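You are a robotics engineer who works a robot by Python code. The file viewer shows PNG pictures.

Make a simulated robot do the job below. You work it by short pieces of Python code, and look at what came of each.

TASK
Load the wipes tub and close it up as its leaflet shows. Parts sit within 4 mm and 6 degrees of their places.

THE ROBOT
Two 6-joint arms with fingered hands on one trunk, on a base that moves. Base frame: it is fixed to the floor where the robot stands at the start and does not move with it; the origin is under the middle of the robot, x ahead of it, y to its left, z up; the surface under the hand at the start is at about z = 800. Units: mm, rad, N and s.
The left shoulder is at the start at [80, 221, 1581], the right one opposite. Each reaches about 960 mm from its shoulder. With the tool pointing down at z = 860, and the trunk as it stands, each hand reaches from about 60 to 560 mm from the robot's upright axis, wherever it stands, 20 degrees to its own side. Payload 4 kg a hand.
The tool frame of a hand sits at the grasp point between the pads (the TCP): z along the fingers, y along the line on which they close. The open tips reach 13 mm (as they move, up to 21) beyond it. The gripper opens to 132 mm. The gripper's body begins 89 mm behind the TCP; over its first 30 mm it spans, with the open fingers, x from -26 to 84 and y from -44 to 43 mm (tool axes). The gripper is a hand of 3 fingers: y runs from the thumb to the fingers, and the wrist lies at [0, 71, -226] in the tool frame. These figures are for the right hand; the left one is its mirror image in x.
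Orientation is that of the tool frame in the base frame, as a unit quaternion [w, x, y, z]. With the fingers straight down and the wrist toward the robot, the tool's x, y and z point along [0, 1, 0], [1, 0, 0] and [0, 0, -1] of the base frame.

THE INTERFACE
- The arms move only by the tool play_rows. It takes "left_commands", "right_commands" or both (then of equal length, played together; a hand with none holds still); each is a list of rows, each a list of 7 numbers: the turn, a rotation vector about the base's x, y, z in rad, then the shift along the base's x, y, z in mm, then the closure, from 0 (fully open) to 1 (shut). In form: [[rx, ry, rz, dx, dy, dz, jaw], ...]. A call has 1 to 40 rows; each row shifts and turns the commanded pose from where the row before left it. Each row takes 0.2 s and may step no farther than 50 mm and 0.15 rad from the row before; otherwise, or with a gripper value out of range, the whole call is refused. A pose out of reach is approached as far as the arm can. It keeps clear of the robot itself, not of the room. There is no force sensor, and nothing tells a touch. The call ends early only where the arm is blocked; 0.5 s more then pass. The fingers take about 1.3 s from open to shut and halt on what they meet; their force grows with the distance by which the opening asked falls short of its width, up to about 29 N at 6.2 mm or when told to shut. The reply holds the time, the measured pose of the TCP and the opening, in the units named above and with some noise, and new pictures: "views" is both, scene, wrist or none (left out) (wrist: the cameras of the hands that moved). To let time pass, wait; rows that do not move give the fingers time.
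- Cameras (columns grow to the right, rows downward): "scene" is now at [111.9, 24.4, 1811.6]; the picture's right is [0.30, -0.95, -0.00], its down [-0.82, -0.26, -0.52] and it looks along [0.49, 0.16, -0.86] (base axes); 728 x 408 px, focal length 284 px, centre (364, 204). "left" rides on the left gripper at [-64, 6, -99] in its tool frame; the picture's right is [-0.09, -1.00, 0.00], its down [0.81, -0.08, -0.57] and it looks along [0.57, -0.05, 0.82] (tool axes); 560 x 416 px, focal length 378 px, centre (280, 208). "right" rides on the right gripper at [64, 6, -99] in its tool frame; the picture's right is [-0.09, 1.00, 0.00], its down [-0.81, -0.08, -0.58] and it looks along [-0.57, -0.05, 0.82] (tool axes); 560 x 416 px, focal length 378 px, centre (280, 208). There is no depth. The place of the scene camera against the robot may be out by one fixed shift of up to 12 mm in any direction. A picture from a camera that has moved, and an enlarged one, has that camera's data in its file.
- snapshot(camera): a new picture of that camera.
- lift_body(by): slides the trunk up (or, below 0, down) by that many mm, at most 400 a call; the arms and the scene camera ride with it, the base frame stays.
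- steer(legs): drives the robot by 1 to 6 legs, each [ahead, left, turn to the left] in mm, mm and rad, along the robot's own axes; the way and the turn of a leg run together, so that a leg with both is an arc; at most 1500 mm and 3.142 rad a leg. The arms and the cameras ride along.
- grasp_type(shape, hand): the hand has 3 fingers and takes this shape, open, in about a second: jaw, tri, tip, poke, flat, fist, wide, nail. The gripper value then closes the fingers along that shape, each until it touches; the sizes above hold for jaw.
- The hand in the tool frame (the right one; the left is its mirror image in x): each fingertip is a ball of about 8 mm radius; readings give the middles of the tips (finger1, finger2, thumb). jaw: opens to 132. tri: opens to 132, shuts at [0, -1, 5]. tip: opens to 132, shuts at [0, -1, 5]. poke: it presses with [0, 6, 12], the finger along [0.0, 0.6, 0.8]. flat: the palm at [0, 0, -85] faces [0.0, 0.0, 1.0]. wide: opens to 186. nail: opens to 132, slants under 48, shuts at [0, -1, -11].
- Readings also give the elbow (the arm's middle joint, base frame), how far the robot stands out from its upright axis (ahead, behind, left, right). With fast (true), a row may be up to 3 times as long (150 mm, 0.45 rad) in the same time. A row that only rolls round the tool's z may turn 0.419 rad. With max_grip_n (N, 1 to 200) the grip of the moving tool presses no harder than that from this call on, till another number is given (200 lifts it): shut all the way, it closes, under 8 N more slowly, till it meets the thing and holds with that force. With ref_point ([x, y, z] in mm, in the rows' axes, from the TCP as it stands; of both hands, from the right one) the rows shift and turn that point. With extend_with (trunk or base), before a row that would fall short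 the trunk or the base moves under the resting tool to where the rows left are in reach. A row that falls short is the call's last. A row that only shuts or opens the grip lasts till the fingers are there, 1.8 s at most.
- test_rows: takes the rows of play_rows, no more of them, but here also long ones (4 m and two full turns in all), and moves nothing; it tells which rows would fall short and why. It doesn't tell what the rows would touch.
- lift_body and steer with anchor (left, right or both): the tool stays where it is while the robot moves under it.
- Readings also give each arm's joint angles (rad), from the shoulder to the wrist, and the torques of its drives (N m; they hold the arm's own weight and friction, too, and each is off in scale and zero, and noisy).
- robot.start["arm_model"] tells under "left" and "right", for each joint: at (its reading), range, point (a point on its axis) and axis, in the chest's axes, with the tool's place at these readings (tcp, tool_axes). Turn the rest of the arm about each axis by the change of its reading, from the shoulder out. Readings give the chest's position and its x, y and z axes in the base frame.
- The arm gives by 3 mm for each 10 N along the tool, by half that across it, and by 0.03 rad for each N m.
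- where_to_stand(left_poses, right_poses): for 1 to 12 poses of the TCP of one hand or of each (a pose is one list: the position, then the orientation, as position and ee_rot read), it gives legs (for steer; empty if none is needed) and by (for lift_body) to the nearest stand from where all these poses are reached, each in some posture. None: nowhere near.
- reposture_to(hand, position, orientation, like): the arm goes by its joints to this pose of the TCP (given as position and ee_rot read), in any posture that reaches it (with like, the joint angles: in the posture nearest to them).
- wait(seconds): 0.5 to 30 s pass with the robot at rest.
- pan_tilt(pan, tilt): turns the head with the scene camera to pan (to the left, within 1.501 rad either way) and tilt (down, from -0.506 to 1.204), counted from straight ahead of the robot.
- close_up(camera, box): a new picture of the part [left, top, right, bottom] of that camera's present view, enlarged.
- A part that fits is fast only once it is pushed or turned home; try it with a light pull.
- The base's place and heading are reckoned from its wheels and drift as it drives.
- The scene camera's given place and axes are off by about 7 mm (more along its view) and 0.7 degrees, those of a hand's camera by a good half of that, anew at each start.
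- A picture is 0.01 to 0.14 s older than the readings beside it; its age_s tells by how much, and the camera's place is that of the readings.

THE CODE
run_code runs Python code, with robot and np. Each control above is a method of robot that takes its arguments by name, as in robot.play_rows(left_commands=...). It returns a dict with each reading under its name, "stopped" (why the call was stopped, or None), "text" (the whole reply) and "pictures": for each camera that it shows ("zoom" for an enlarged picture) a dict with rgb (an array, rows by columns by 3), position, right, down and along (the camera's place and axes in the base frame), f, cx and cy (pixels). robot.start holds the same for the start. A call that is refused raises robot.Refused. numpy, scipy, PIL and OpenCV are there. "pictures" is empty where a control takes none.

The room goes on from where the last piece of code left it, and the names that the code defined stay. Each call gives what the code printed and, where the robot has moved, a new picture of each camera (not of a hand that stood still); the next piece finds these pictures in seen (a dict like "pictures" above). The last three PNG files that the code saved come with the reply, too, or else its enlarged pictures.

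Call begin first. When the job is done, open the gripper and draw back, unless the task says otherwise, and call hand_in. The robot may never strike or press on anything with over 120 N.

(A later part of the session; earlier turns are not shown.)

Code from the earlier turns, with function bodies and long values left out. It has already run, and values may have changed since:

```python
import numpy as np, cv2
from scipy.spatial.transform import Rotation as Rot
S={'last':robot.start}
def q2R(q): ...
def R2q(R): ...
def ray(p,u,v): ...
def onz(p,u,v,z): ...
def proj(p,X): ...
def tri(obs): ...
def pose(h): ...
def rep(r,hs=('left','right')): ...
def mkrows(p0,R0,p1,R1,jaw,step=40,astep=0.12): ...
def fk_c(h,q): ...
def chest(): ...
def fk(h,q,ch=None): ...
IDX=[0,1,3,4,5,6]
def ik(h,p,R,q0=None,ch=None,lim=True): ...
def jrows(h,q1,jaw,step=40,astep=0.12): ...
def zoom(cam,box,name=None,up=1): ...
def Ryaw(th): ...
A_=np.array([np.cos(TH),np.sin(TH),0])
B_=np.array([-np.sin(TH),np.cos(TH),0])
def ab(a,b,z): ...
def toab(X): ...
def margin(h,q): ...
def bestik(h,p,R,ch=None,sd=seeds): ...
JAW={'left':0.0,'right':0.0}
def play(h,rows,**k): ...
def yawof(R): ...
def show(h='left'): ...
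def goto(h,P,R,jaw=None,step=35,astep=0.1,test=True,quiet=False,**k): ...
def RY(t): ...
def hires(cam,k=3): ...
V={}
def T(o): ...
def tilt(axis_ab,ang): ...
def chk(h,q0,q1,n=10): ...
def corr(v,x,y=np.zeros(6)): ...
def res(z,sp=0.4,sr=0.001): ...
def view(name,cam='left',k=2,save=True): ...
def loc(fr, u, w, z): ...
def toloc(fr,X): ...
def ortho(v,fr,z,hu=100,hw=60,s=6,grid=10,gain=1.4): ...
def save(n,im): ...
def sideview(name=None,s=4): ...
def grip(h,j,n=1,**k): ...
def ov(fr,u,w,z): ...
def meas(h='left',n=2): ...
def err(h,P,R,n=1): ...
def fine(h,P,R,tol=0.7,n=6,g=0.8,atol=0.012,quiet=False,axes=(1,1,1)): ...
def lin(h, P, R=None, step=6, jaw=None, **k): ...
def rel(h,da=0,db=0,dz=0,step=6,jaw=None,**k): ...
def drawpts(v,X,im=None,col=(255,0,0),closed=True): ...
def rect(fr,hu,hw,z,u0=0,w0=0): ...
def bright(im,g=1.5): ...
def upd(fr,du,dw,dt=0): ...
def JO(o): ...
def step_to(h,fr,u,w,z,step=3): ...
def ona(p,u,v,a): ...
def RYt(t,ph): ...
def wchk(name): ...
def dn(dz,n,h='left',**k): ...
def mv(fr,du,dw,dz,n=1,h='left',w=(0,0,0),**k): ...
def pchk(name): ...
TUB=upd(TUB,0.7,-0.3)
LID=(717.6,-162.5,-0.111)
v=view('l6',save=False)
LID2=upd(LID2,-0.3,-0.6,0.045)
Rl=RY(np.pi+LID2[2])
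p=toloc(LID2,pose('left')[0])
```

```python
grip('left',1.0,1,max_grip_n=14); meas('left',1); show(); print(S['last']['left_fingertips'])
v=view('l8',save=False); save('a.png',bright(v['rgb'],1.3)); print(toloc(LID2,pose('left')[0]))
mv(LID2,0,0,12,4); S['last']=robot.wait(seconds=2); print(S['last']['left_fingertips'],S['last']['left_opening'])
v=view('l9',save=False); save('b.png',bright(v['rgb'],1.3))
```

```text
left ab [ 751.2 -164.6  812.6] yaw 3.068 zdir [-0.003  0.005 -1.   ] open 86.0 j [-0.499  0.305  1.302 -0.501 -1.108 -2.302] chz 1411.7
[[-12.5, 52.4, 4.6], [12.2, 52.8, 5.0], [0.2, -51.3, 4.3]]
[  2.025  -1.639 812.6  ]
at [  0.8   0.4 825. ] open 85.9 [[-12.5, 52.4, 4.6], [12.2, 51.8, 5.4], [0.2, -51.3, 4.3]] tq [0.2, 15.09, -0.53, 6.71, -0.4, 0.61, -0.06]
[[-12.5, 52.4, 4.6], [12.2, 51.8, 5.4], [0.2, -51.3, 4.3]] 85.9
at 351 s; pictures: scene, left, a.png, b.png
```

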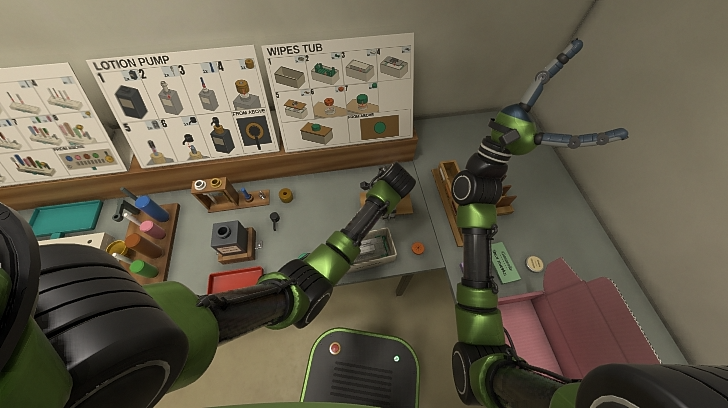

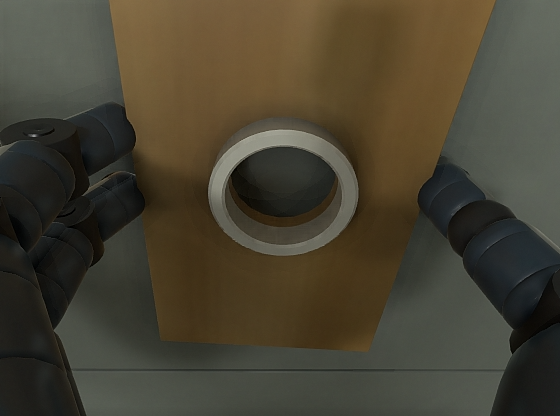

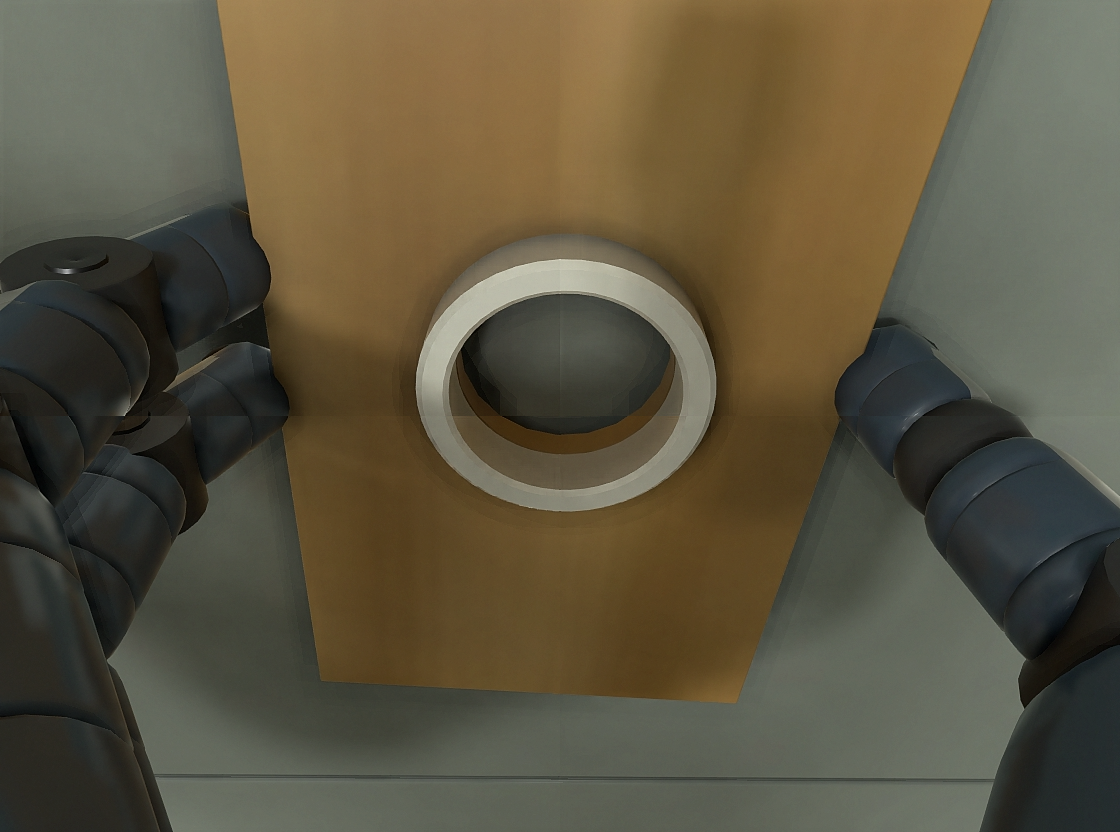

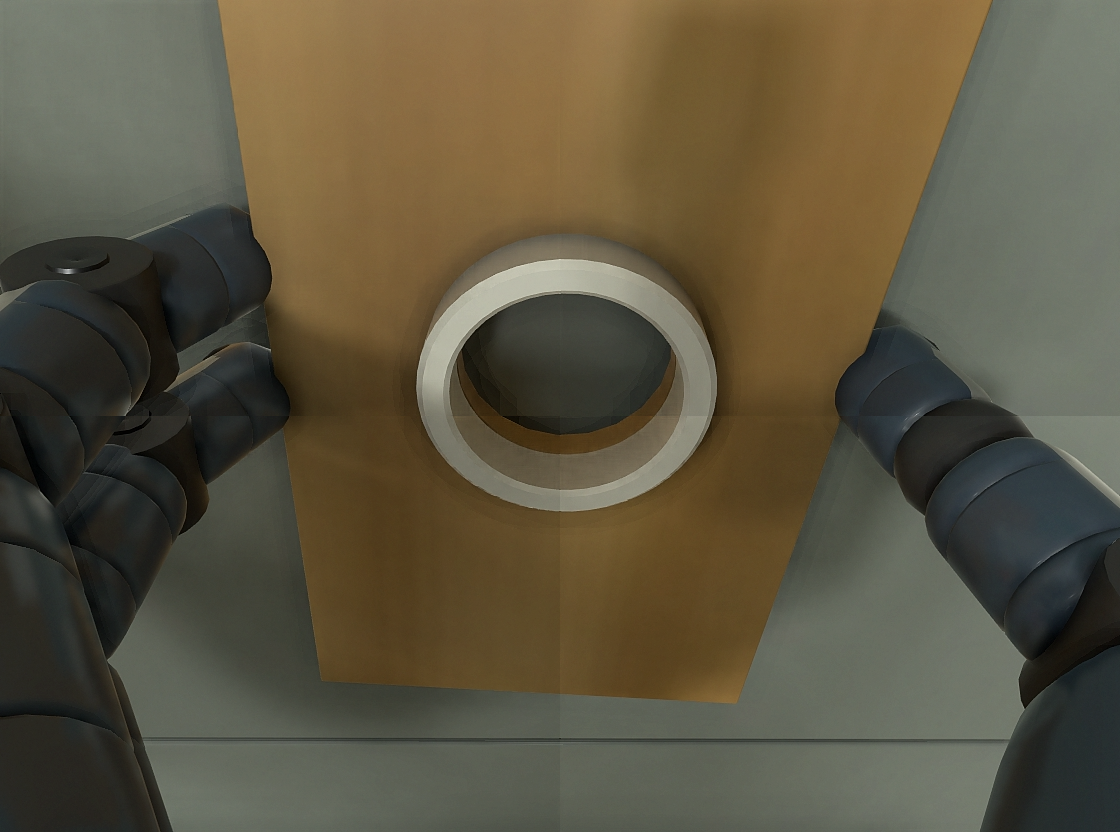

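```python
save('a.png',ortho('l8',LID2,809.7,gain=1.2)); print(toloc(LID2,V['l8']['tcp'][0]),yawof(V['l8']['tcp'][1])-np.pi-LID2[2],toab(V['l8']['tcp'][1].as_matrix()[:,2]))
camR=np.array([[-0.09,1,0],[-0.81,-0.08,-0.58],[-0.57,-0.05,0.82]]).T
camR=Rot.from_matrix(camR).as_matrix(); camt=np.array([64,6,-99.])
tgt=ab(594,-70,866)
cands=[]
for az in (0,0.3,0.6,0.9):
  for el in (0.05,0.2):
    for D in (260,):
      d=np.cos(el)*(np.cos(az)*A_+np.sin(az)*B_)-np.sin(el)*np.array([0,0,1]); cp=tgt-D*d
      r0=np.cross(d,[0,0,1]);r0/=np.linalg.norm(r0);d0=np.cross(d,r0)
      for ro in np.arange(-4,4)*np.pi/4:
        r_=np.cos(ro)*r0+np.sin(ro)*d0; M=np.array([r_,np.cross(d,r_),d]).T@camR.T; p=cp-M@camt
        for sd in ([0,0,0,1.5,0,-1,0],[0,0,0,1.5,1.5,-1,-2],[0,0,0,1.5,-1.5,-1,2],[0,-.5,0,1.0,0,1,0]):
            q,e=ik('right',p,Rot.from_matrix(M),q0=sd)
            if e<1:
                pts=fk('right',q)[2]
                cands.append((round(margin('right',q),2),az,el,round(ro,2),q,p,M,toab(pts[3]).round(),toab(pts[5]).round()));break
for i,c_ in enumerate(cands):
    if c_[0]>0.1: print(i,c_[:4],c_[4][IDX].round(2),'tcp',toab(c_[5]).round(),'elb',c_[7],'wr',c_[8])
```

```text
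[  2.025  -1.639 812.6  ] -0.007995425846656634 [-0.003  0.005 -1.   ]
0 (np.float64(0.45), 0, 0.05, np.float64(-2.36)) [-1.38 -0.65  2.11 -0.7  -1.35  0.23] tcp [452. -67. 870.] elb [ 112. -401. 1089.] wr [ 271. -105. 1017.]
1 (np.float64(0.39), 0, 0.05, np.float64(-1.57)) [-0.86 -0.76  1.95  0.01 -0.37 -0.1 ] tcp [452. -65. 873.] elb [   8. -350. 1113.] wr [ 268. -190.  953.]
2 (np.float64(0.53), 0, 0.05, np.float64(-0.79)) [-0.7  -0.62  1.54  2.28 -0.59 -1.89] tcp [452. -67. 876.] elb [  32. -302. 1084.] wr [ 263. -205.  848.]
3 (np.float64(0.54), 0, 0.05, np.float64(0.0)) [-1.33 -0.35  1.06  0.26  1.25  0.94] tcp [452. -70. 878.] elb [ 157. -307. 1046.] wr [ 258. -141.  763.]
4 (np.float64(0.12), 0, 0.05, np.float64(0.79)) [-1.61 -0.07  0.76  0.72  1.89  1.32] tcp [452. -73. 877.] elb [ 207. -218. 1035.] wr [258. -35. 748.]
5 (np.float64(0.32), 0, 0.2, np.float64(-2.36)) [-1.23 -0.62  2.24 -0.53 -1.45 -0.03] tcp [454. -67. 891.] elb [  91. -380. 1085.] wr [ 297. -105. 1064.]
6 (np.float64(0.38), 0, 0.2, np.float64(-1.57)) [-0.76 -0.77  2.11  0.21 -0.65 -0.28] tcp [455. -65. 894.] elb [  -7. -332. 1116.] wr [ 284. -190. 1001.]
7 (np.float64(0.45), 0, 0.2, np.float64(-0.79)) [-0.7  -0.7   1.75  1.91 -0.49 -1.41] tcp [455. -67. 897.] elb [   7. -311. 1101.] wr [ 264. -205.  897.]
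8 (np.float64(0.44), 0, 0.2, np.float64(0.0)) [-1.43 -0.48  1.36  0.46  1.02  0.87] tcp [456. -70. 899.] elb [ 144. -356. 1062.] wr [ 247. -141.  814.]
9 (np.float64(0.19), 0, 0.2, np.float64(0.79)) [-1.68 -0.23  1.15  0.84  1.67  1.17] tcp [455. -73. 898.] elb [ 194. -278. 1038.] wr [244. -35. 799.]
11 (np.float64(0.42), 0.3, 0.05, np.float64(-3.14)) [-1.45 -0.63  2.06 -1.13 -1.57 -0.38] tcp [ 458. -112.  869.] elb [ 126. -402. 1086.] wr [ 264.  -98. 1002.]
12 (np.float64(0.38), 0.3, 0.05, np.float64(-2.36)) [-0.63 -0.77  2.16 -0.29 -0.73 -0.79] tcp [ 457. -109.  870.] elb [ -17. -303. 1115.] wr [ 296. -199. 1017.]
13 (np.float64(0.52), 0.3, 0.05, np.float64(-1.57)) [ 0.12 -0.64  1.91  0.88 -1.17 -1.69] tcp [ 457. -108.  873.] elb [  30. -150. 1087.] wr [ 318. -281.  953.]
14 (np.float64(0.45), 0.3, 0.05, np.float64(-0.79)) [ 0.24 -0.48  1.49  1.33 -1.55 -1.56] tcp [ 458. -109.  876.] elb [  86. -158. 1061.] wr [ 317. -297.  848.]
15 (np.float64(0.41), 0.3, 0.05, np.float64(0.0)) [-0.22 -0.37  1.07  2.13 -1.59 -1.39] tcp [ 459. -112.  878.] elb [ 103. -221. 1049.] wr [ 294. -237.  763.]
16 (np.float64(0.28), 0.3, 0.05, np.float64(0.79)) [-1.32 -0.29  0.95  0.33  1.73  1.66] tcp [ 460. -115.  877.] elb [ 168. -289. 1041.] wr [ 262. -136.  748.]
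19 (np.float64(0.38), 0.3, 0.2, np.float64(-3.14)) [-1.34 -0.6   2.19 -1.03 -1.59 -0.66] tcp [ 460. -112.  890.] elb [ 111. -385. 1081.] wr [ 287.  -91. 1049.]
20 (np.float64(0.28), 0.3, 0.2, np.float64(-2.36)) [-0.62 -0.72  2.28 -0.22 -1.04 -0.9 ] tcp [ 459. -109.  891.] elb [  -4. -298. 1105.] wr [ 321. -191. 1064.]
21 (np.float64(0.5), 0.3, 0.2, np.float64(-1.57)) [ 0.04 -0.64  2.07  0.71 -1.28 -1.42] tcp [ 460. -107.  894.] elb [  21. -163. 1089.] wr [ 334. -276. 1001.]
22 (np.float64(0.44), 0.3, 0.2, np.float64(-0.79)) [ 0.23 -0.55  1.7   1.23 -1.57 -1.31] tcp [ 461. -108.  897.] elb [  63. -146. 1072.] wr [ 318. -296.  897.]
23 (np.float64(0.56), 0.3, 0.2, np.float64(0.0)) [-0.17 -0.52  1.37  2.03 -1.45 -1.14] tcp [ 462. -111.  899.] elb [  52. -208. 1067.] wr [ 283. -240.  814.]
24 (np.float64(0.46), 0.3, 0.2, np.float64(0.79)) [-1.41 -0.45  1.28  0.47  1.46  1.56] tcp [ 463. -114.  898.] elb [ 147. -344. 1057.] wr [ 249. -140.  799.]
25 (np.float64(0.17), 0.3, 0.2, np.float64(1.57)) [-1.7  -0.4   1.5   1.1   1.79  1.75] tcp [ 462. -115.  895.] elb [ 185. -338. 1051.] wr [236. -55. 862.]
26 (np.float64(0.15), 0.3, 0.2, np.float64(2.36)) [-1.64 -0.46  1.86 -1.57 -1.86 -1.02] tcp [ 461. -115.  891.] elb [ 173. -357. 1058.] wr [252. -35. 966.]
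27 (np.float64(0.38), 0.6, 0.05, np.float64(-3.14)) [-0.7  -0.77  2.11 -1.12 -0.59 -0.78] tcp [ 477. -151.  869.] elb [ -12. -321. 1117.] wr [ 287. -194. 1002.]
28 (np.float64(0.46), 0.6, 0.05, np.float64(-2.36)) [ 0.04 -0.62  2.1   0.51 -0.97 -2.09] tcp [ 475. -148.  870.] elb [  30. -166. 1084.] wr [ 347. -281. 1017.]
29 (np.float64(0.43), 0.6, 0.05, np.float64(-1.57)) [ 0.28 -0.38  1.78  0.81 -1.58 -1.9 ] tcp [ 474. -146.  873.] elb [ 117. -172. 1050.] wr [ 393. -353.  953.]
30 (np.float64(0.11), 0.6, 0.05, np.float64(-0.79)) [ 0.32 -0.23  1.33  1.13 -1.9  -1.59] tcp [ 475. -147.  876.] elb [ 164. -200. 1038.] wr [ 397. -368.  848.]
31 (np.float64(0.15), 0.6, 0.05, np.float64(0.79)) [-0.28 -0.32  0.97  2.53 -1.85 -0.7 ] tcp [ 479. -152.  877.] elb [ 121. -228. 1044.] wr [ 297. -231.  748.]
32 (np.float64(0.41), 0.6, 0.05, np.float64(1.57)) [-1.29 -0.51  1.36  0.67  1.6   2.36] tcp [ 479. -154.  873.] elb [ 122. -353. 1065.] wr [ 251. -159.  812.]
33 (np.float64(0.46), 0.6, 0.05, np.float64(2.36)) [-1.41 -0.66  1.81 -1.8  -1.42 -0.61] tcp [ 479. -153.  870.] elb [ 114. -409. 1092.] wr [ 247. -144.  917.]
34 (np.float64(0.32), 0.6, 0.2, np.float64(-3.14)) [-0.74 -0.74  2.25 -0.86 -0.8  -1.14] tcp [ 479. -149.  890.] elb [   0. -326. 1109.] wr [ 307. -181. 1049.]
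35 (np.float64(0.34), 0.6, 0.2, np.float64(-2.36)) [-0.08 -0.58  2.22  0.27 -1.15 -1.85] tcp [ 477. -147.  891.] elb [  33. -191. 1078.] wr [ 369. -266. 1064.]
36 (np.float64(0.34), 0.6, 0.2, np.float64(-1.57)) [ 0.21 -0.39  1.93  0.69 -1.67 -1.7 ] tcp [ 476. -145.  894.] elb [ 110. -176. 1051.] wr [ 406. -344. 1001.]
39 (np.float64(0.38), 0.6, 0.2, np.float64(0.79)) [-0.18 -0.48  1.3   2.43 -1.63 -0.53] tcp [ 481. -151.  898.] elb [  64. -212. 1062.] wr [ 285. -239.  799.]
40 (np.float64(0.54), 0.6, 0.2, np.float64(1.57)) [-1.31 -0.61  1.6   0.74  1.38  2.19] tcp [ 482. -152.  895.] elb [ 106. -384. 1083.] wr [ 248. -161.  862.]
41 (np.float64(0.46), 0.6, 0.2, np.float64(2.36)) [-1.36 -0.7   1.98 -1.7  -1.3  -0.86] tcp [ 481. -152.  891.] elb [ 100. -413. 1099.] wr [ 257. -138.  966.]
42 (np.float64(0.5), 0.9, 0.05, np.float64(-3.14)) [ 0.06 -0.63  2.07 -2.22  0.54 -0.02] tcp [ 506. -182.  869.] elb [  25. -162. 1087.] wr [ 337. -280. 1002.]
43 (np.float64(0.56), 0.9, 0.05, np.float64(-2.36)) [ 0.19 -0.36  1.95  0.64 -1.3  -2.44] tcp [ 503. -179.  870.] elb [ 118. -183. 1048.] wr [ 421. -345. 1017.]
44 (np.float64(0.21), 0.9, 0.05, np.float64(-1.57)) [ 0.24 -0.12  1.56  0.76 -1.79 -2.05] tcp [ 502. -178.  873.] elb [ 200. -226. 1035.] wr [ 485. -400.  953.]
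45 (np.float64(0.25), 0.9, 0.05, np.float64(1.57)) [-0.01 -0.49  1.35  2.62 -1.5   0.35] tcp [ 509. -184.  873.] elb [  68. -187. 1063.] wr [ 293. -256.  812.]
46 (np.float64(0.46), 0.9, 0.05, np.float64(2.36)) [-0.13 -0.69  1.82 -0.41  0.63 -2.27] tcp [ 508. -183.  870.] elb [  -4. -193. 1099.] wr [ 285. -243.  917.]
47 (np.float64(0.3), 0.9, 0.2, np.float64(-3.14)) [-0.09 -0.63  2.2   0.41 -0.6  -2.7 ] tcp [ 507. -180.  890.] elb [  18. -190. 1086.] wr [ 352. -261. 1049.]
48 (np.float64(0.49), 0.9, 0.2, np.float64(-2.36)) [ 0.08 -0.35  2.08  0.45 -1.4  -2.27] tcp [ 505. -178.  891.] elb [ 119. -194. 1046.] wr [ 437. -324. 1064.]
49 (np.float64(0.13), 0.9, 0.2, np.float64(-1.57)) [ 0.19 -0.13  1.71  0.65 -1.88 -1.9 ] tcp [ 504. -176.  894.] elb [ 195. -224. 1035.] wr [ 496. -387. 1001.]
50 (np.float64(0.4), 0.9, 0.2, np.float64(1.57)) [ 0.04 -0.59  1.59  2.46 -1.31  0.42] tcp [ 511. -182.  895.] elb [  38. -170. 1079.] wr [ 290. -260.  862.]
51 (np.float64(0.41), 0.9, 0.2, np.float64(2.36)) [-0.25 -0.74  1.99 -0.37  0.39 -2.4 ] tcp [ 510. -182.  891.] elb [ -21. -217. 1109.] wr [ 292. -234.  966.]
at 351 s; pictures: a.png
```

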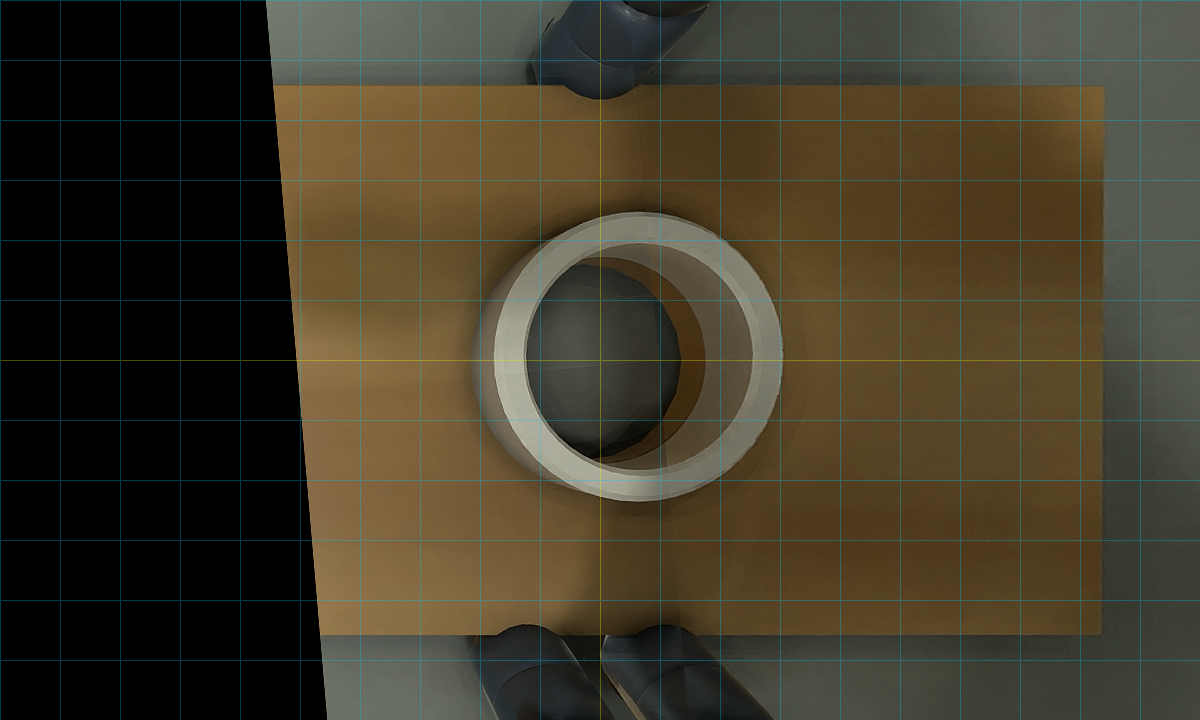

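```python
rel('left',dz=75,step=8)
Rc=RY(np.pi+TUB[2]-0.007)
goto('left',ov(TUB,3,-1.8,900),Rc,step=15,astep=0.03)
def campose(az,el,D,ro,tgt):
    d=np.cos(el)*(np.cos(az)*A_+np.sin(az)*B_)-np.sin(el)*np.array([0,0,1]); cp=tgt-D*d
    r0=np.cross(d,[0,0,1]);r0/=np.linalg.norm(r0);d0=np.cross(d,r0)
    r_=np.cos(ro)*r0+np.sin(ro)*d0; M=np.array([r_,np.cross(d,r_),d]).T@camR.T; return cp-M@camt,Rot.from_matrix(M)
pv,Rv=campose(0.35,0.04,285,-2.2,tgt)
qv,e=ik('right',pv,Rv,q0=[-0.63,-0.77,0,2.16,-0.29,-0.73,-0.79]);print(qv,e)
qm=np.array([-0.1,-0.45,0,2.4,0,-0.7,-0.4])
def chk2(h,q0,q1,n=6):
    for i in range(n+1):
        q=np.array(q0)+(np.array(q1)-q0)*i/n; p,R,pts=fk(h,q)
        print('tcp',toab(p).round(),'tips',toab(p+R@[0,84,13]).round(),toab(p+R@[0,-84,13]).round(),'cam',toab(p+R@[80,6,-99]).round(),'wr',toab(pts[5]).round(),'elb',toab(pts[3]).round())
chk2('right',np.array(S['last']['right_joint angles']),qm,3);chk2('right',qm,qv)
print([toab(x).round() for x in fk('left',S['last']['left_joint angles'])[2]])
```

```text
left ab [590.6 -67.4 900.1] yaw 3.228 zdir [ 0.003 -0.    -1.   ] open 85.9 j [-0.672 -0.127  2.079 -0.599 -1.562 -2.196] chz 1411.8
[-0.131 -0.8    0.     2.138  0.396 -0.742 -1.634] 4.491645805281072e-12
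tcp [ 599. -419. 1352.] tips [ 525. -453. 1326.] [ 668. -401. 1398.] cam [ 567. -300. 1317.] wr [ 570. -293. 1154.] elb [ 251. -236. 1038.]
tcp [ 632. -365. 1332.] tips [ 554. -384. 1357.] [ 717. -355. 1329.] cam [ 598. -254. 1279.] wr [ 514. -286. 1143.] elb [ 192. -226. 1035.]
tcp [ 656. -315. 1265.] tips [ 601. -310. 1330.] [ 727. -324. 1219.] cam [ 600. -222. 1198.] wr [ 457. -278. 1142.] elb [ 134. -214. 1042.]
tcp [ 638. -282. 1161.] tips [ 624. -250. 1238.] [ 678. -312. 1092.] cam [ 548. -211. 1105.] wr [ 402. -269. 1150.] elb [  78. -202. 1058.]
tcp [ 638. -282. 1161.] tips [ 624. -250. 1238.] [ 678. -312. 1092.] cam [ 548. -211. 1105.] wr [ 402. -269. 1150.] elb [  78. -202. 1058.]
tcp [ 626. -255. 1105.] tips [ 617. -216. 1180.] [ 659. -289. 1034.] cam [ 522. -200. 1054.] wr [ 390. -265. 1124.] elb [  58. -199. 1066.]
tcp [ 604. -227. 1050.] tips [ 599. -182. 1121.] [ 633. -264.  979.] cam [ 490. -189. 1007.] wr [ 375. -261. 1098.] elb [  38. -195. 1075.]
tcp [ 573. -199.  997.] tips [ 569. -149. 1065.] [ 600. -239.  927.] cam [ 451. -180.  965.] wr [ 357. -257. 1073.] elb [  19. -193. 1085.]
tcp [ 534. -173.  949.] tips [ 529. -118. 1014.] [ 560. -214.  880.] cam [ 409. -172.  928.] wr [ 335. -252. 1050.] elb [   0. -190. 1097.]
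tcp [ 488. -148.  907.] tips [480. -89. 968.] [ 515. -189.  838.] cam [ 363. -166.  896.] wr [ 311. -247. 1028.] elb [ -18. -188. 1109.]
tcp [ 436. -124.  870.] tips [423. -64. 929.] [ 464. -165.  801.] cam [ 314. -162.  869.] wr [ 285. -242. 1008.] elb [ -35. -186. 1123.]
[array([ 335.,  193., 1516.]), array([ 335.,  193., 1412.]), array([ 328.,  205., 1301.]), array([ 331.,  202., 1035.]), array([ 396.,  106., 1041.]), array([ 516.,  -73., 1128.]), array([ 562.,  -69., 1075.])]
at 356 s; pictures: scene, left
```

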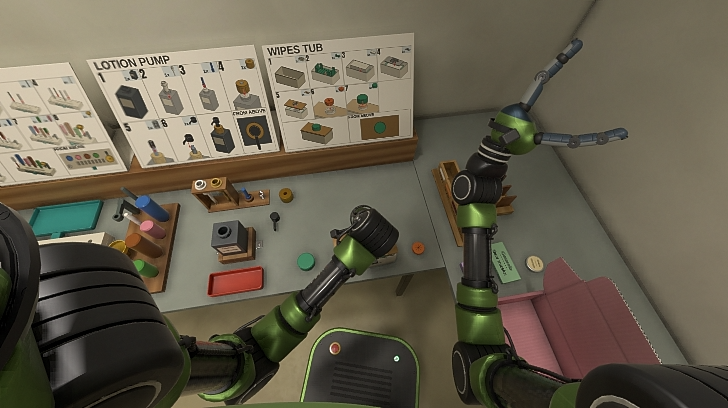

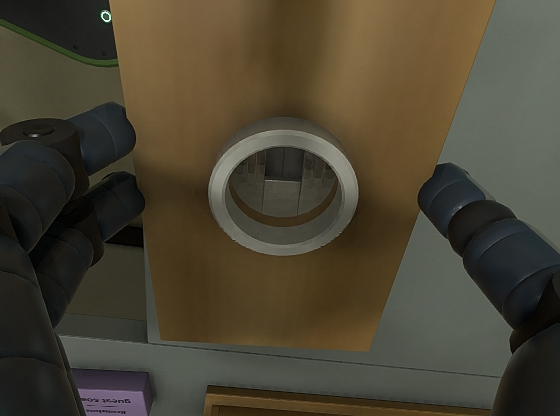

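```python
pv=pv+[0,0,4]
p1=pv+ab(15,-110,90); q1,e=ik('right',p1,Rv,q0=qv);print(q1,e)
qm=np.array([0.3,-0.45,0,2.4,0.4,-0.8,-1.0])
chk2('right',np.array(S['last']['right_joint angles']),qm,4);chk2('right',qm,q1,5)
```

```text
[ 0.61  -0.621  0.     2.35   0.623 -1.45  -2.151] 2.1184221721733775e-12
tcp [ 599. -419. 1352.] tips [ 525. -453. 1326.] [ 668. -401. 1398.] cam [ 567. -300. 1317.] wr [ 570. -293. 1154.] elb [ 251. -236. 1038.]
tcp [ 610. -421. 1339.] tips [ 528. -433. 1355.] [ 695. -421. 1345.] cam [ 593. -304. 1290.] wr [ 520. -320. 1145.] elb [ 207. -229. 1035.]
tcp [ 628. -413. 1298.] tips [ 562. -403. 1351.] [ 705. -431. 1268.] cam [ 602. -309. 1231.] wr [ 469. -337. 1141.] elb [ 165. -212. 1037.]
tcp [ 633. -396. 1229.] tips [ 597. -366. 1300.] [ 688. -428. 1174.] cam [ 577. -309. 1154.] wr [ 419. -344. 1143.] elb [ 129. -187. 1045.]
tcp [ 606. -362. 1143.] tips [ 599. -317. 1214.] [ 639. -405. 1077.] cam [ 513. -299. 1083.] wr [ 371. -343. 1150.] elb [  98. -155. 1058.]
tcp [ 606. -362. 1143.] tips [ 599. -317. 1214.] [ 639. -405. 1077.] cam [ 513. -299. 1083.] wr [ 371. -343. 1150.] elb [  98. -155. 1058.]
tcp [ 589. -346. 1092.] tips [ 589. -295. 1160.] [ 614. -392. 1025.] cam [ 480. -298. 1045.] wr [ 357. -348. 1140.] elb [  93. -141. 1062.]
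tcp [ 562. -324. 1047.] tips [ 566. -268. 1111.] [ 584. -371.  980.] cam [ 443. -294. 1015.] wr [ 343. -352. 1130.] elb [  90. -126. 1067.]
tcp [ 530. -297. 1010.] tips [ 531. -238. 1071.] [ 550. -344.  942.] cam [ 404. -287.  992.] wr [ 328. -353. 1120.] elb [  88. -111. 1073.]
tcp [ 492. -266.  982.] tips [ 488. -205. 1041.] [ 515. -312.  914.] cam [ 365. -280.  975.] wr [ 314. -353. 1111.] elb [  88.  -96. 1078.]
tcp [ 451. -234.  964.] tips [ 438. -174. 1023.] [ 479. -275.  895.] cam [ 329. -272.  963.] wr [ 300. -352. 1102.] elb [  90.  -80. 1085.]
at 356 s; pictures: none, as the robot has not moved
```

```python
def jgo(h,q):
    rows=jrows(h,q,JAW[h]); t=robot.test_rows(**{h+'_commands':[[float(x) for x in r_] for r_ in rows]})['text']
    if 'every row is in reach' not in t: print(t); raise RuntimeError
    play(h,rows); show(h)
jgo('right',qm); jgo('right',q1)
goto('right',toab(pv)+[0,0,25],Rv,step=20); goto('right',toab(pv),Rv,step=10); meas('right',1); show('left')
def upright(v,target,hw=110,hh=50,s=6,gain=1.5):
    # virtual level camera aimed at target; s px per mm at the target
    o=v['position']; d=target-o; D=np.linalg.norm(d); d/=D
    r=np.cross(d,[0,0,1]);r/=np.linalg.norm(r);dn_=np.cross(d,r)
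    xx,yy=np.meshgrid((np.arange(2*hw*s)+.5)/s-hw,(np.arange(2*hh*s)+.5)/s-hh)
    X=target+xx[...,None]*r+yy[...,None]*dn_
    P=proj(v,X.reshape(-1,3)).reshape(*xx.shape,2)-.5
    im=cv2.remap(v['rgb'],P[...,0].astype(np.float32),P[...,1].astype(np.float32),cv2.INTER_CUBIC)
    return dict(rgb=bright(im,gain),position=o,right=r,down=dn_,along=d,f=D*s,cx=hw*s,cy=hh*s)
def side(name,z=866,k=3,**kw):
    v=view(name,'right',k,save=False); u=upright(v,loc(TUB,0,0,z),**kw); V[name+'u']=u; return u['rgb']
save('a.png',side('s1'))
```

```text
right hand would fall short: row 20 (row 20: the arm would meet the robot's body; short by 20.0 mm and 0.087 rad; the last pose is in reach with the trunk moved by -50.0 mm; with extend_with the robot looks for a place from which the rows are in reach)
right fingertips at the last pose, as now bent (base frame): [[668.0, -120.0, 1196.0], [673.0, -140.0, 1208.0], [725.0, -195.0, 1080.0]]
Traceback (most recent call last):
  File "code68", line 6, in <module>
    jgo('right',qm); jgo('right',q1)
    ~~~^^^^^^^^^^^^
  File "code68", line 4, in jgo
    if 'every row is in reach' not in t: print(t); raise RuntimeError
                                                   ^^^^^^^^^^^^^^^^^^
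RuntimeError
at 356 s; pictures: scene
```

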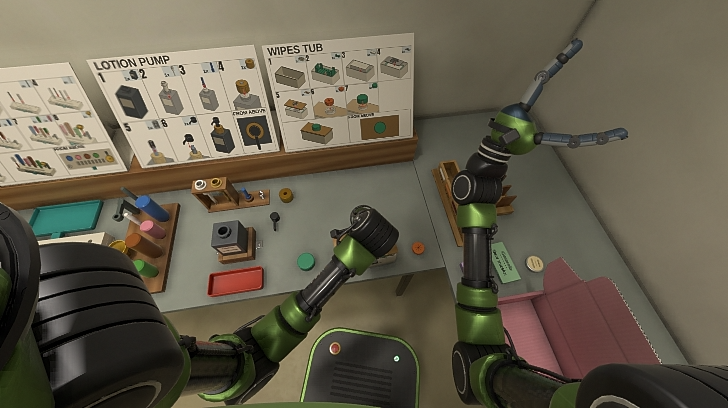

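```python
lin('left',ov(TUB,3,-1.8,883),step=4); fine('left',ov(TUB,3,-1.8,881),Rc,tol=0.8,n=4)
def lchk(name):
    v=view(name,k=2,save=False); p,R=pose('left'); print(toloc(TUB,p),yawof(R)-np.pi-TUB[2],toab(R.as_matrix()[:,2]))
    save('a.png',np.vstack([ortho(name,TUB,p[2]-2.9,gain=1.3),ortho(name,TUB,840.5,60,30,10,5,gain=3.0)]))
    save('b.png',bright(v['rgb'],1.4))
lchk('l10')
save('c.png',ortho('t6',TUB,840.5,60,30,10,5,gain=1.0))
```

```text
fine 4 err ab [ 0.2 -0.9 -0.1] rot [-2. -1. -2.] open 85.9
[  3.902  -1.901 881.1  ] -0.004536662719585999 [-0.001  0.002 -1.   ]
at 363 s; pictures: scene, left, a.png, b.png, c.png
```

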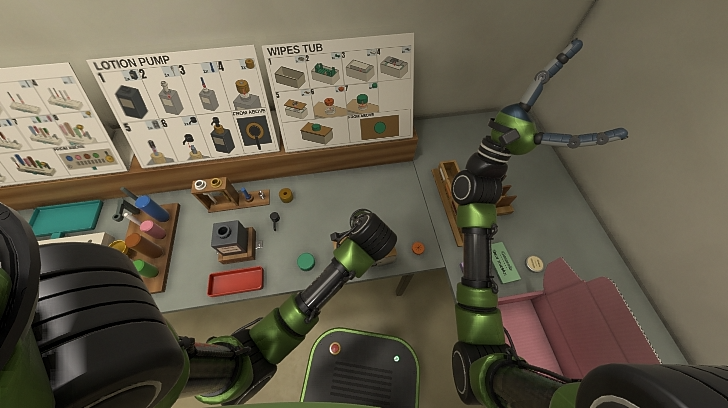

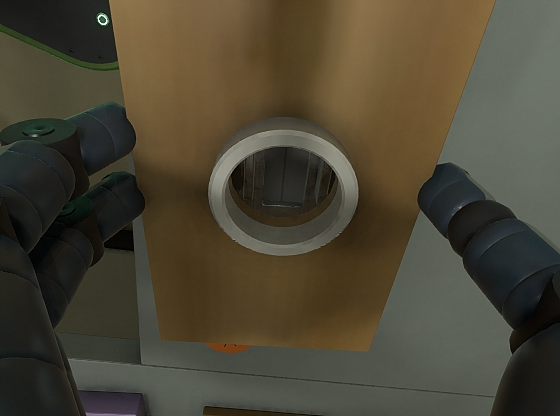

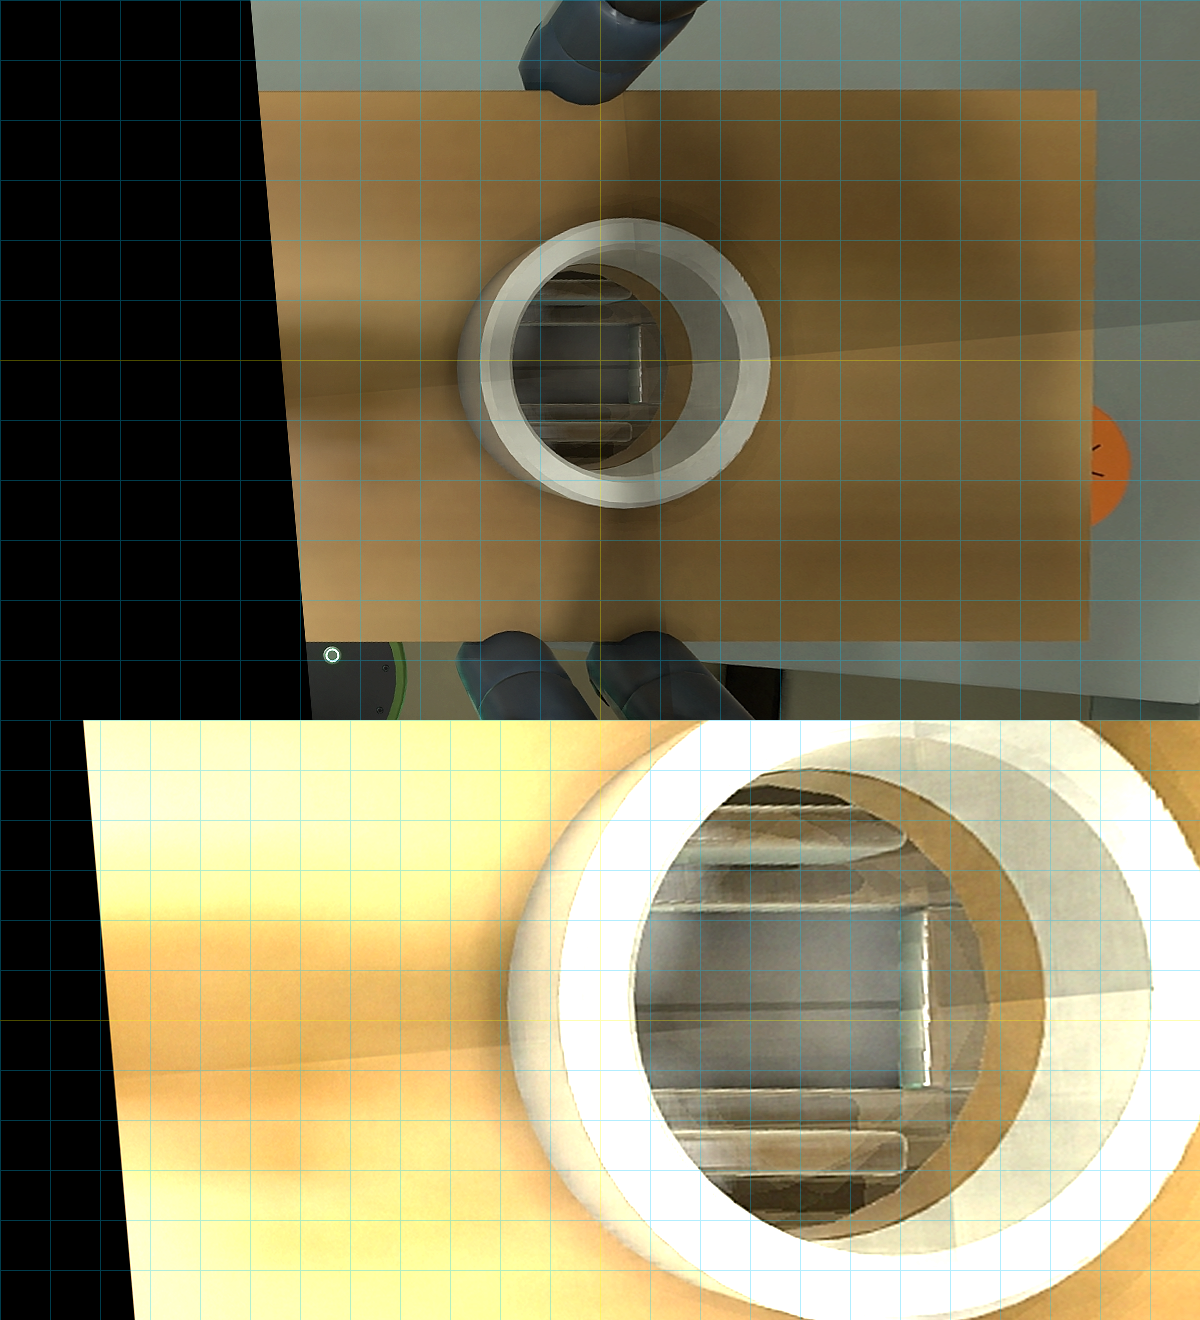

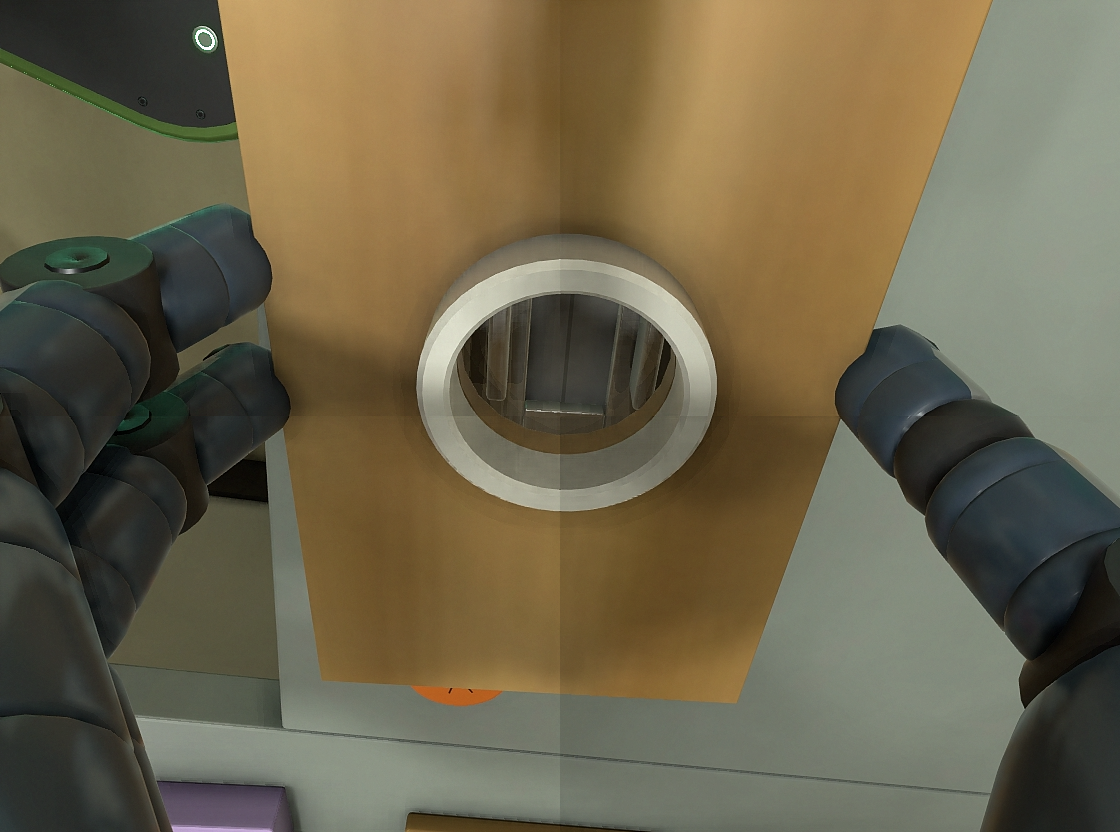

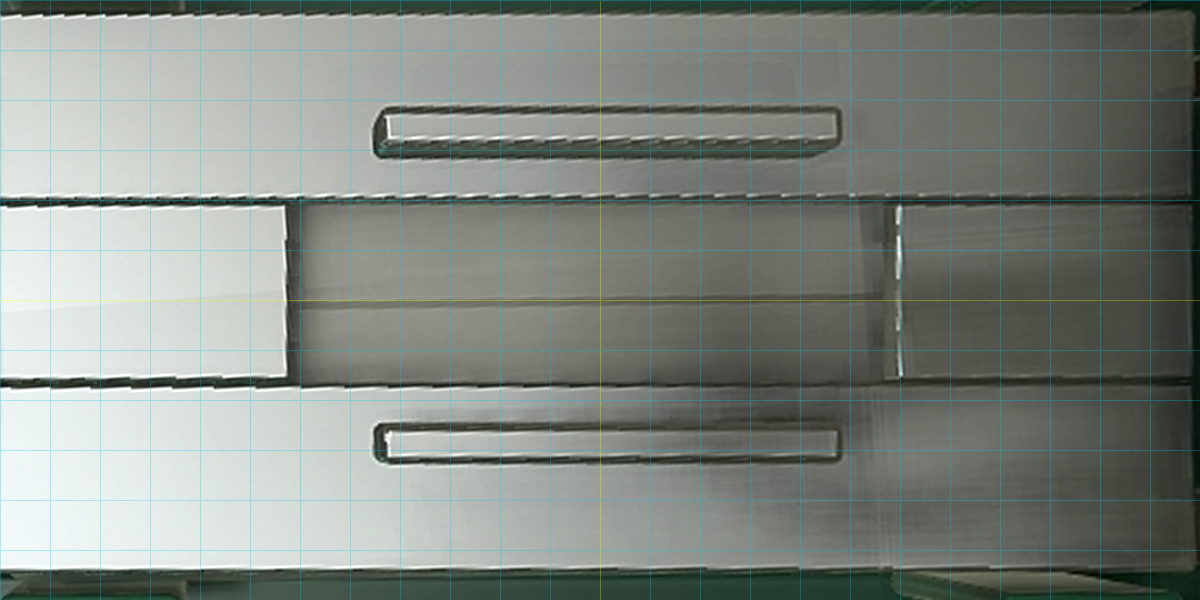

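```python
mv(TUB,-3.0,2.0,-2,2)
lchk('l11')
```

```text
at [  2.3   0.3 879.5] open 85.9 [[-12.5, 52.4, 4.6], [12.2, 51.8, 5.4], [0.2, -51.3, 4.3]] tq [0.34, 7.26, -0.52, 7.03, -0.59, 0.53, -0.08]
[  2.346   0.267 879.5  ] -0.004536662719585999 [-0.001  0.002 -1.   ]
at 364 s; pictures: scene, left, a.png, b.png
```

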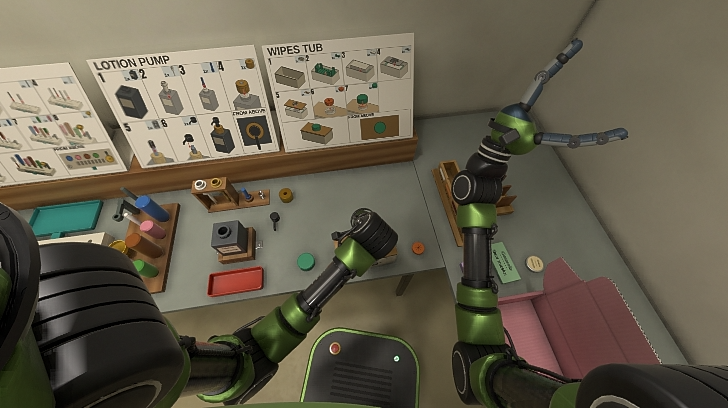

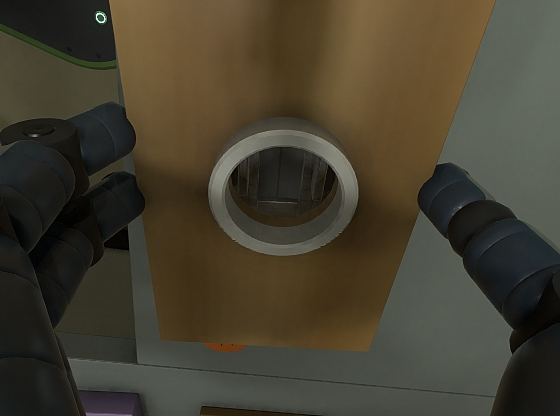

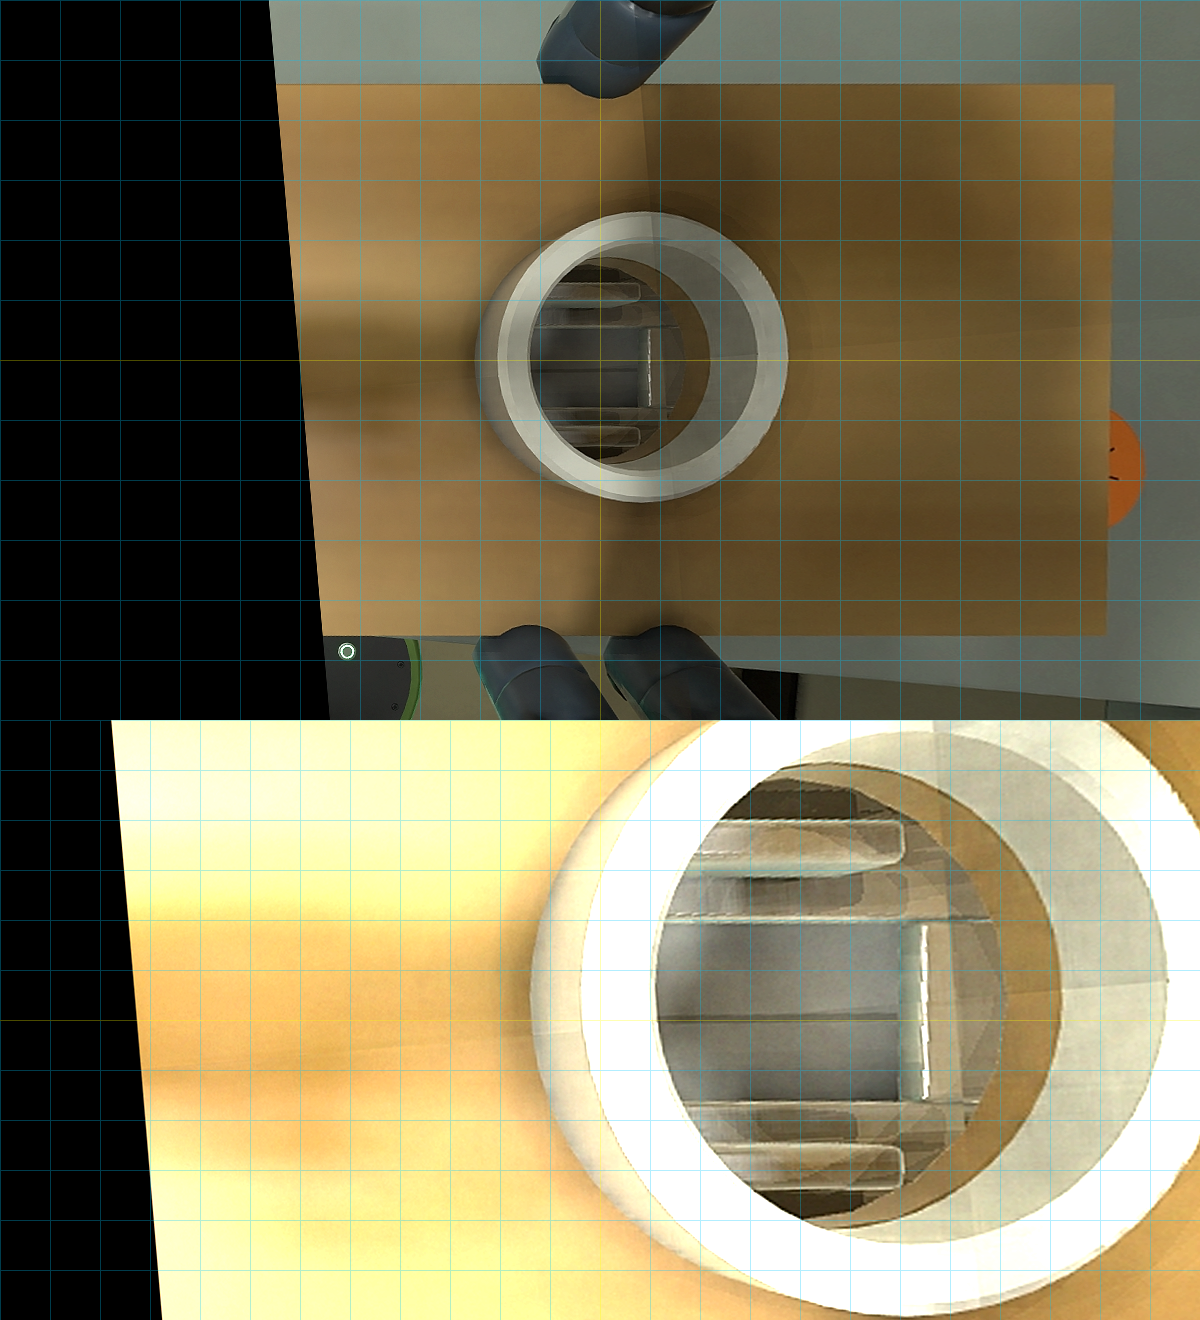

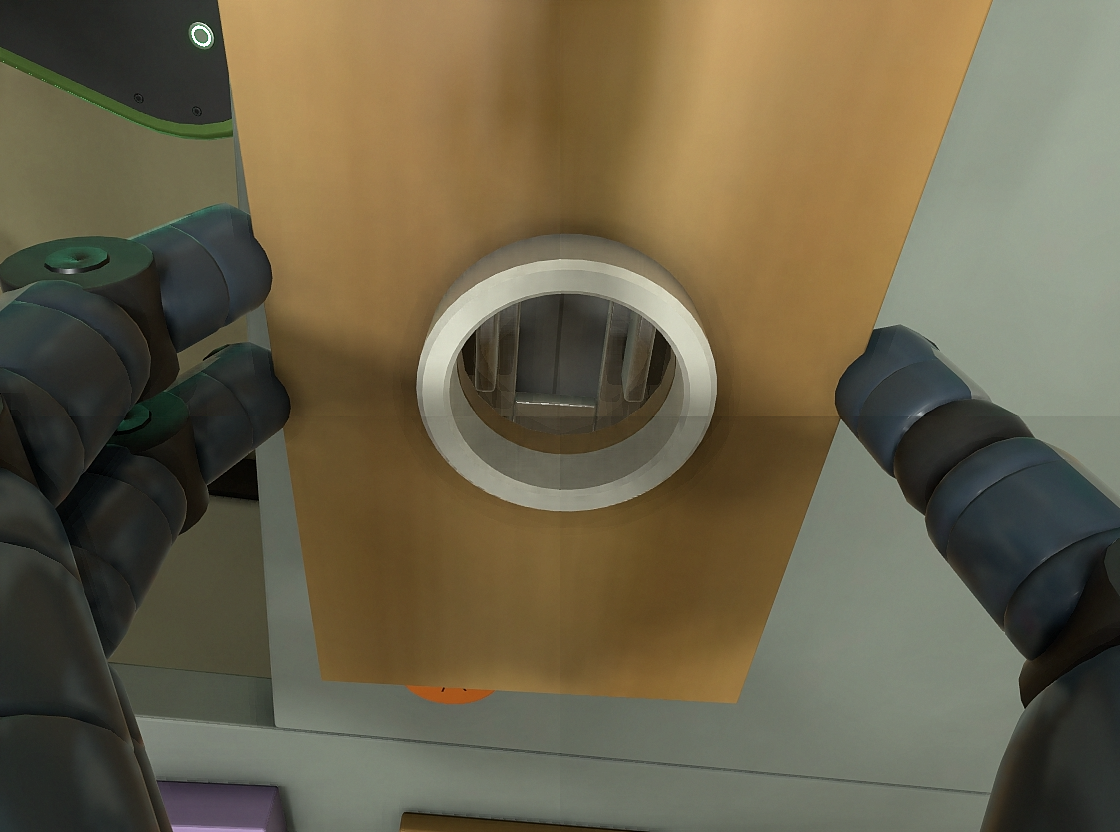

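```python
mv(TUB,0,0,-3,2); mv(TUB,0,0,-2.5,2); mv(TUB,0,0,-2,2)
lchk('l12')
```

```text
at [  1.   -0.7 877.5] open 85.9 [[-12.5, 52.4, 4.6], [12.2, 51.8, 5.4], [0.2, -51.3, 4.3]] tq [0.83, 6.66, -0.77, 7.04, -0.62, 0.29, -0.13]
at [  0.5  -1.3 875.7] open 86.0 [[-12.2, 52.7, 6.0], [12.2, 51.8, 5.4], [0.2, -51.3, 4.3]] tq [0.31, 7.1, -0.68, 6.07, -0.42, 0.38, -0.12]
at [  1.    0.3 872.4] open 85.9 [[-12.2, 52.7, 6.0], [12.2, 51.8, 5.4], [0.2, -51.3, 4.3]] tq [0.72, 7.0, -1.07, 6.55, -0.56, 0.4, -0.14]
[  1.046   0.265 872.4  ] -0.004536662719585999 [-0.001  0.002 -1.   ]
at 368 s; pictures: scene, left, a.png, b.png
```

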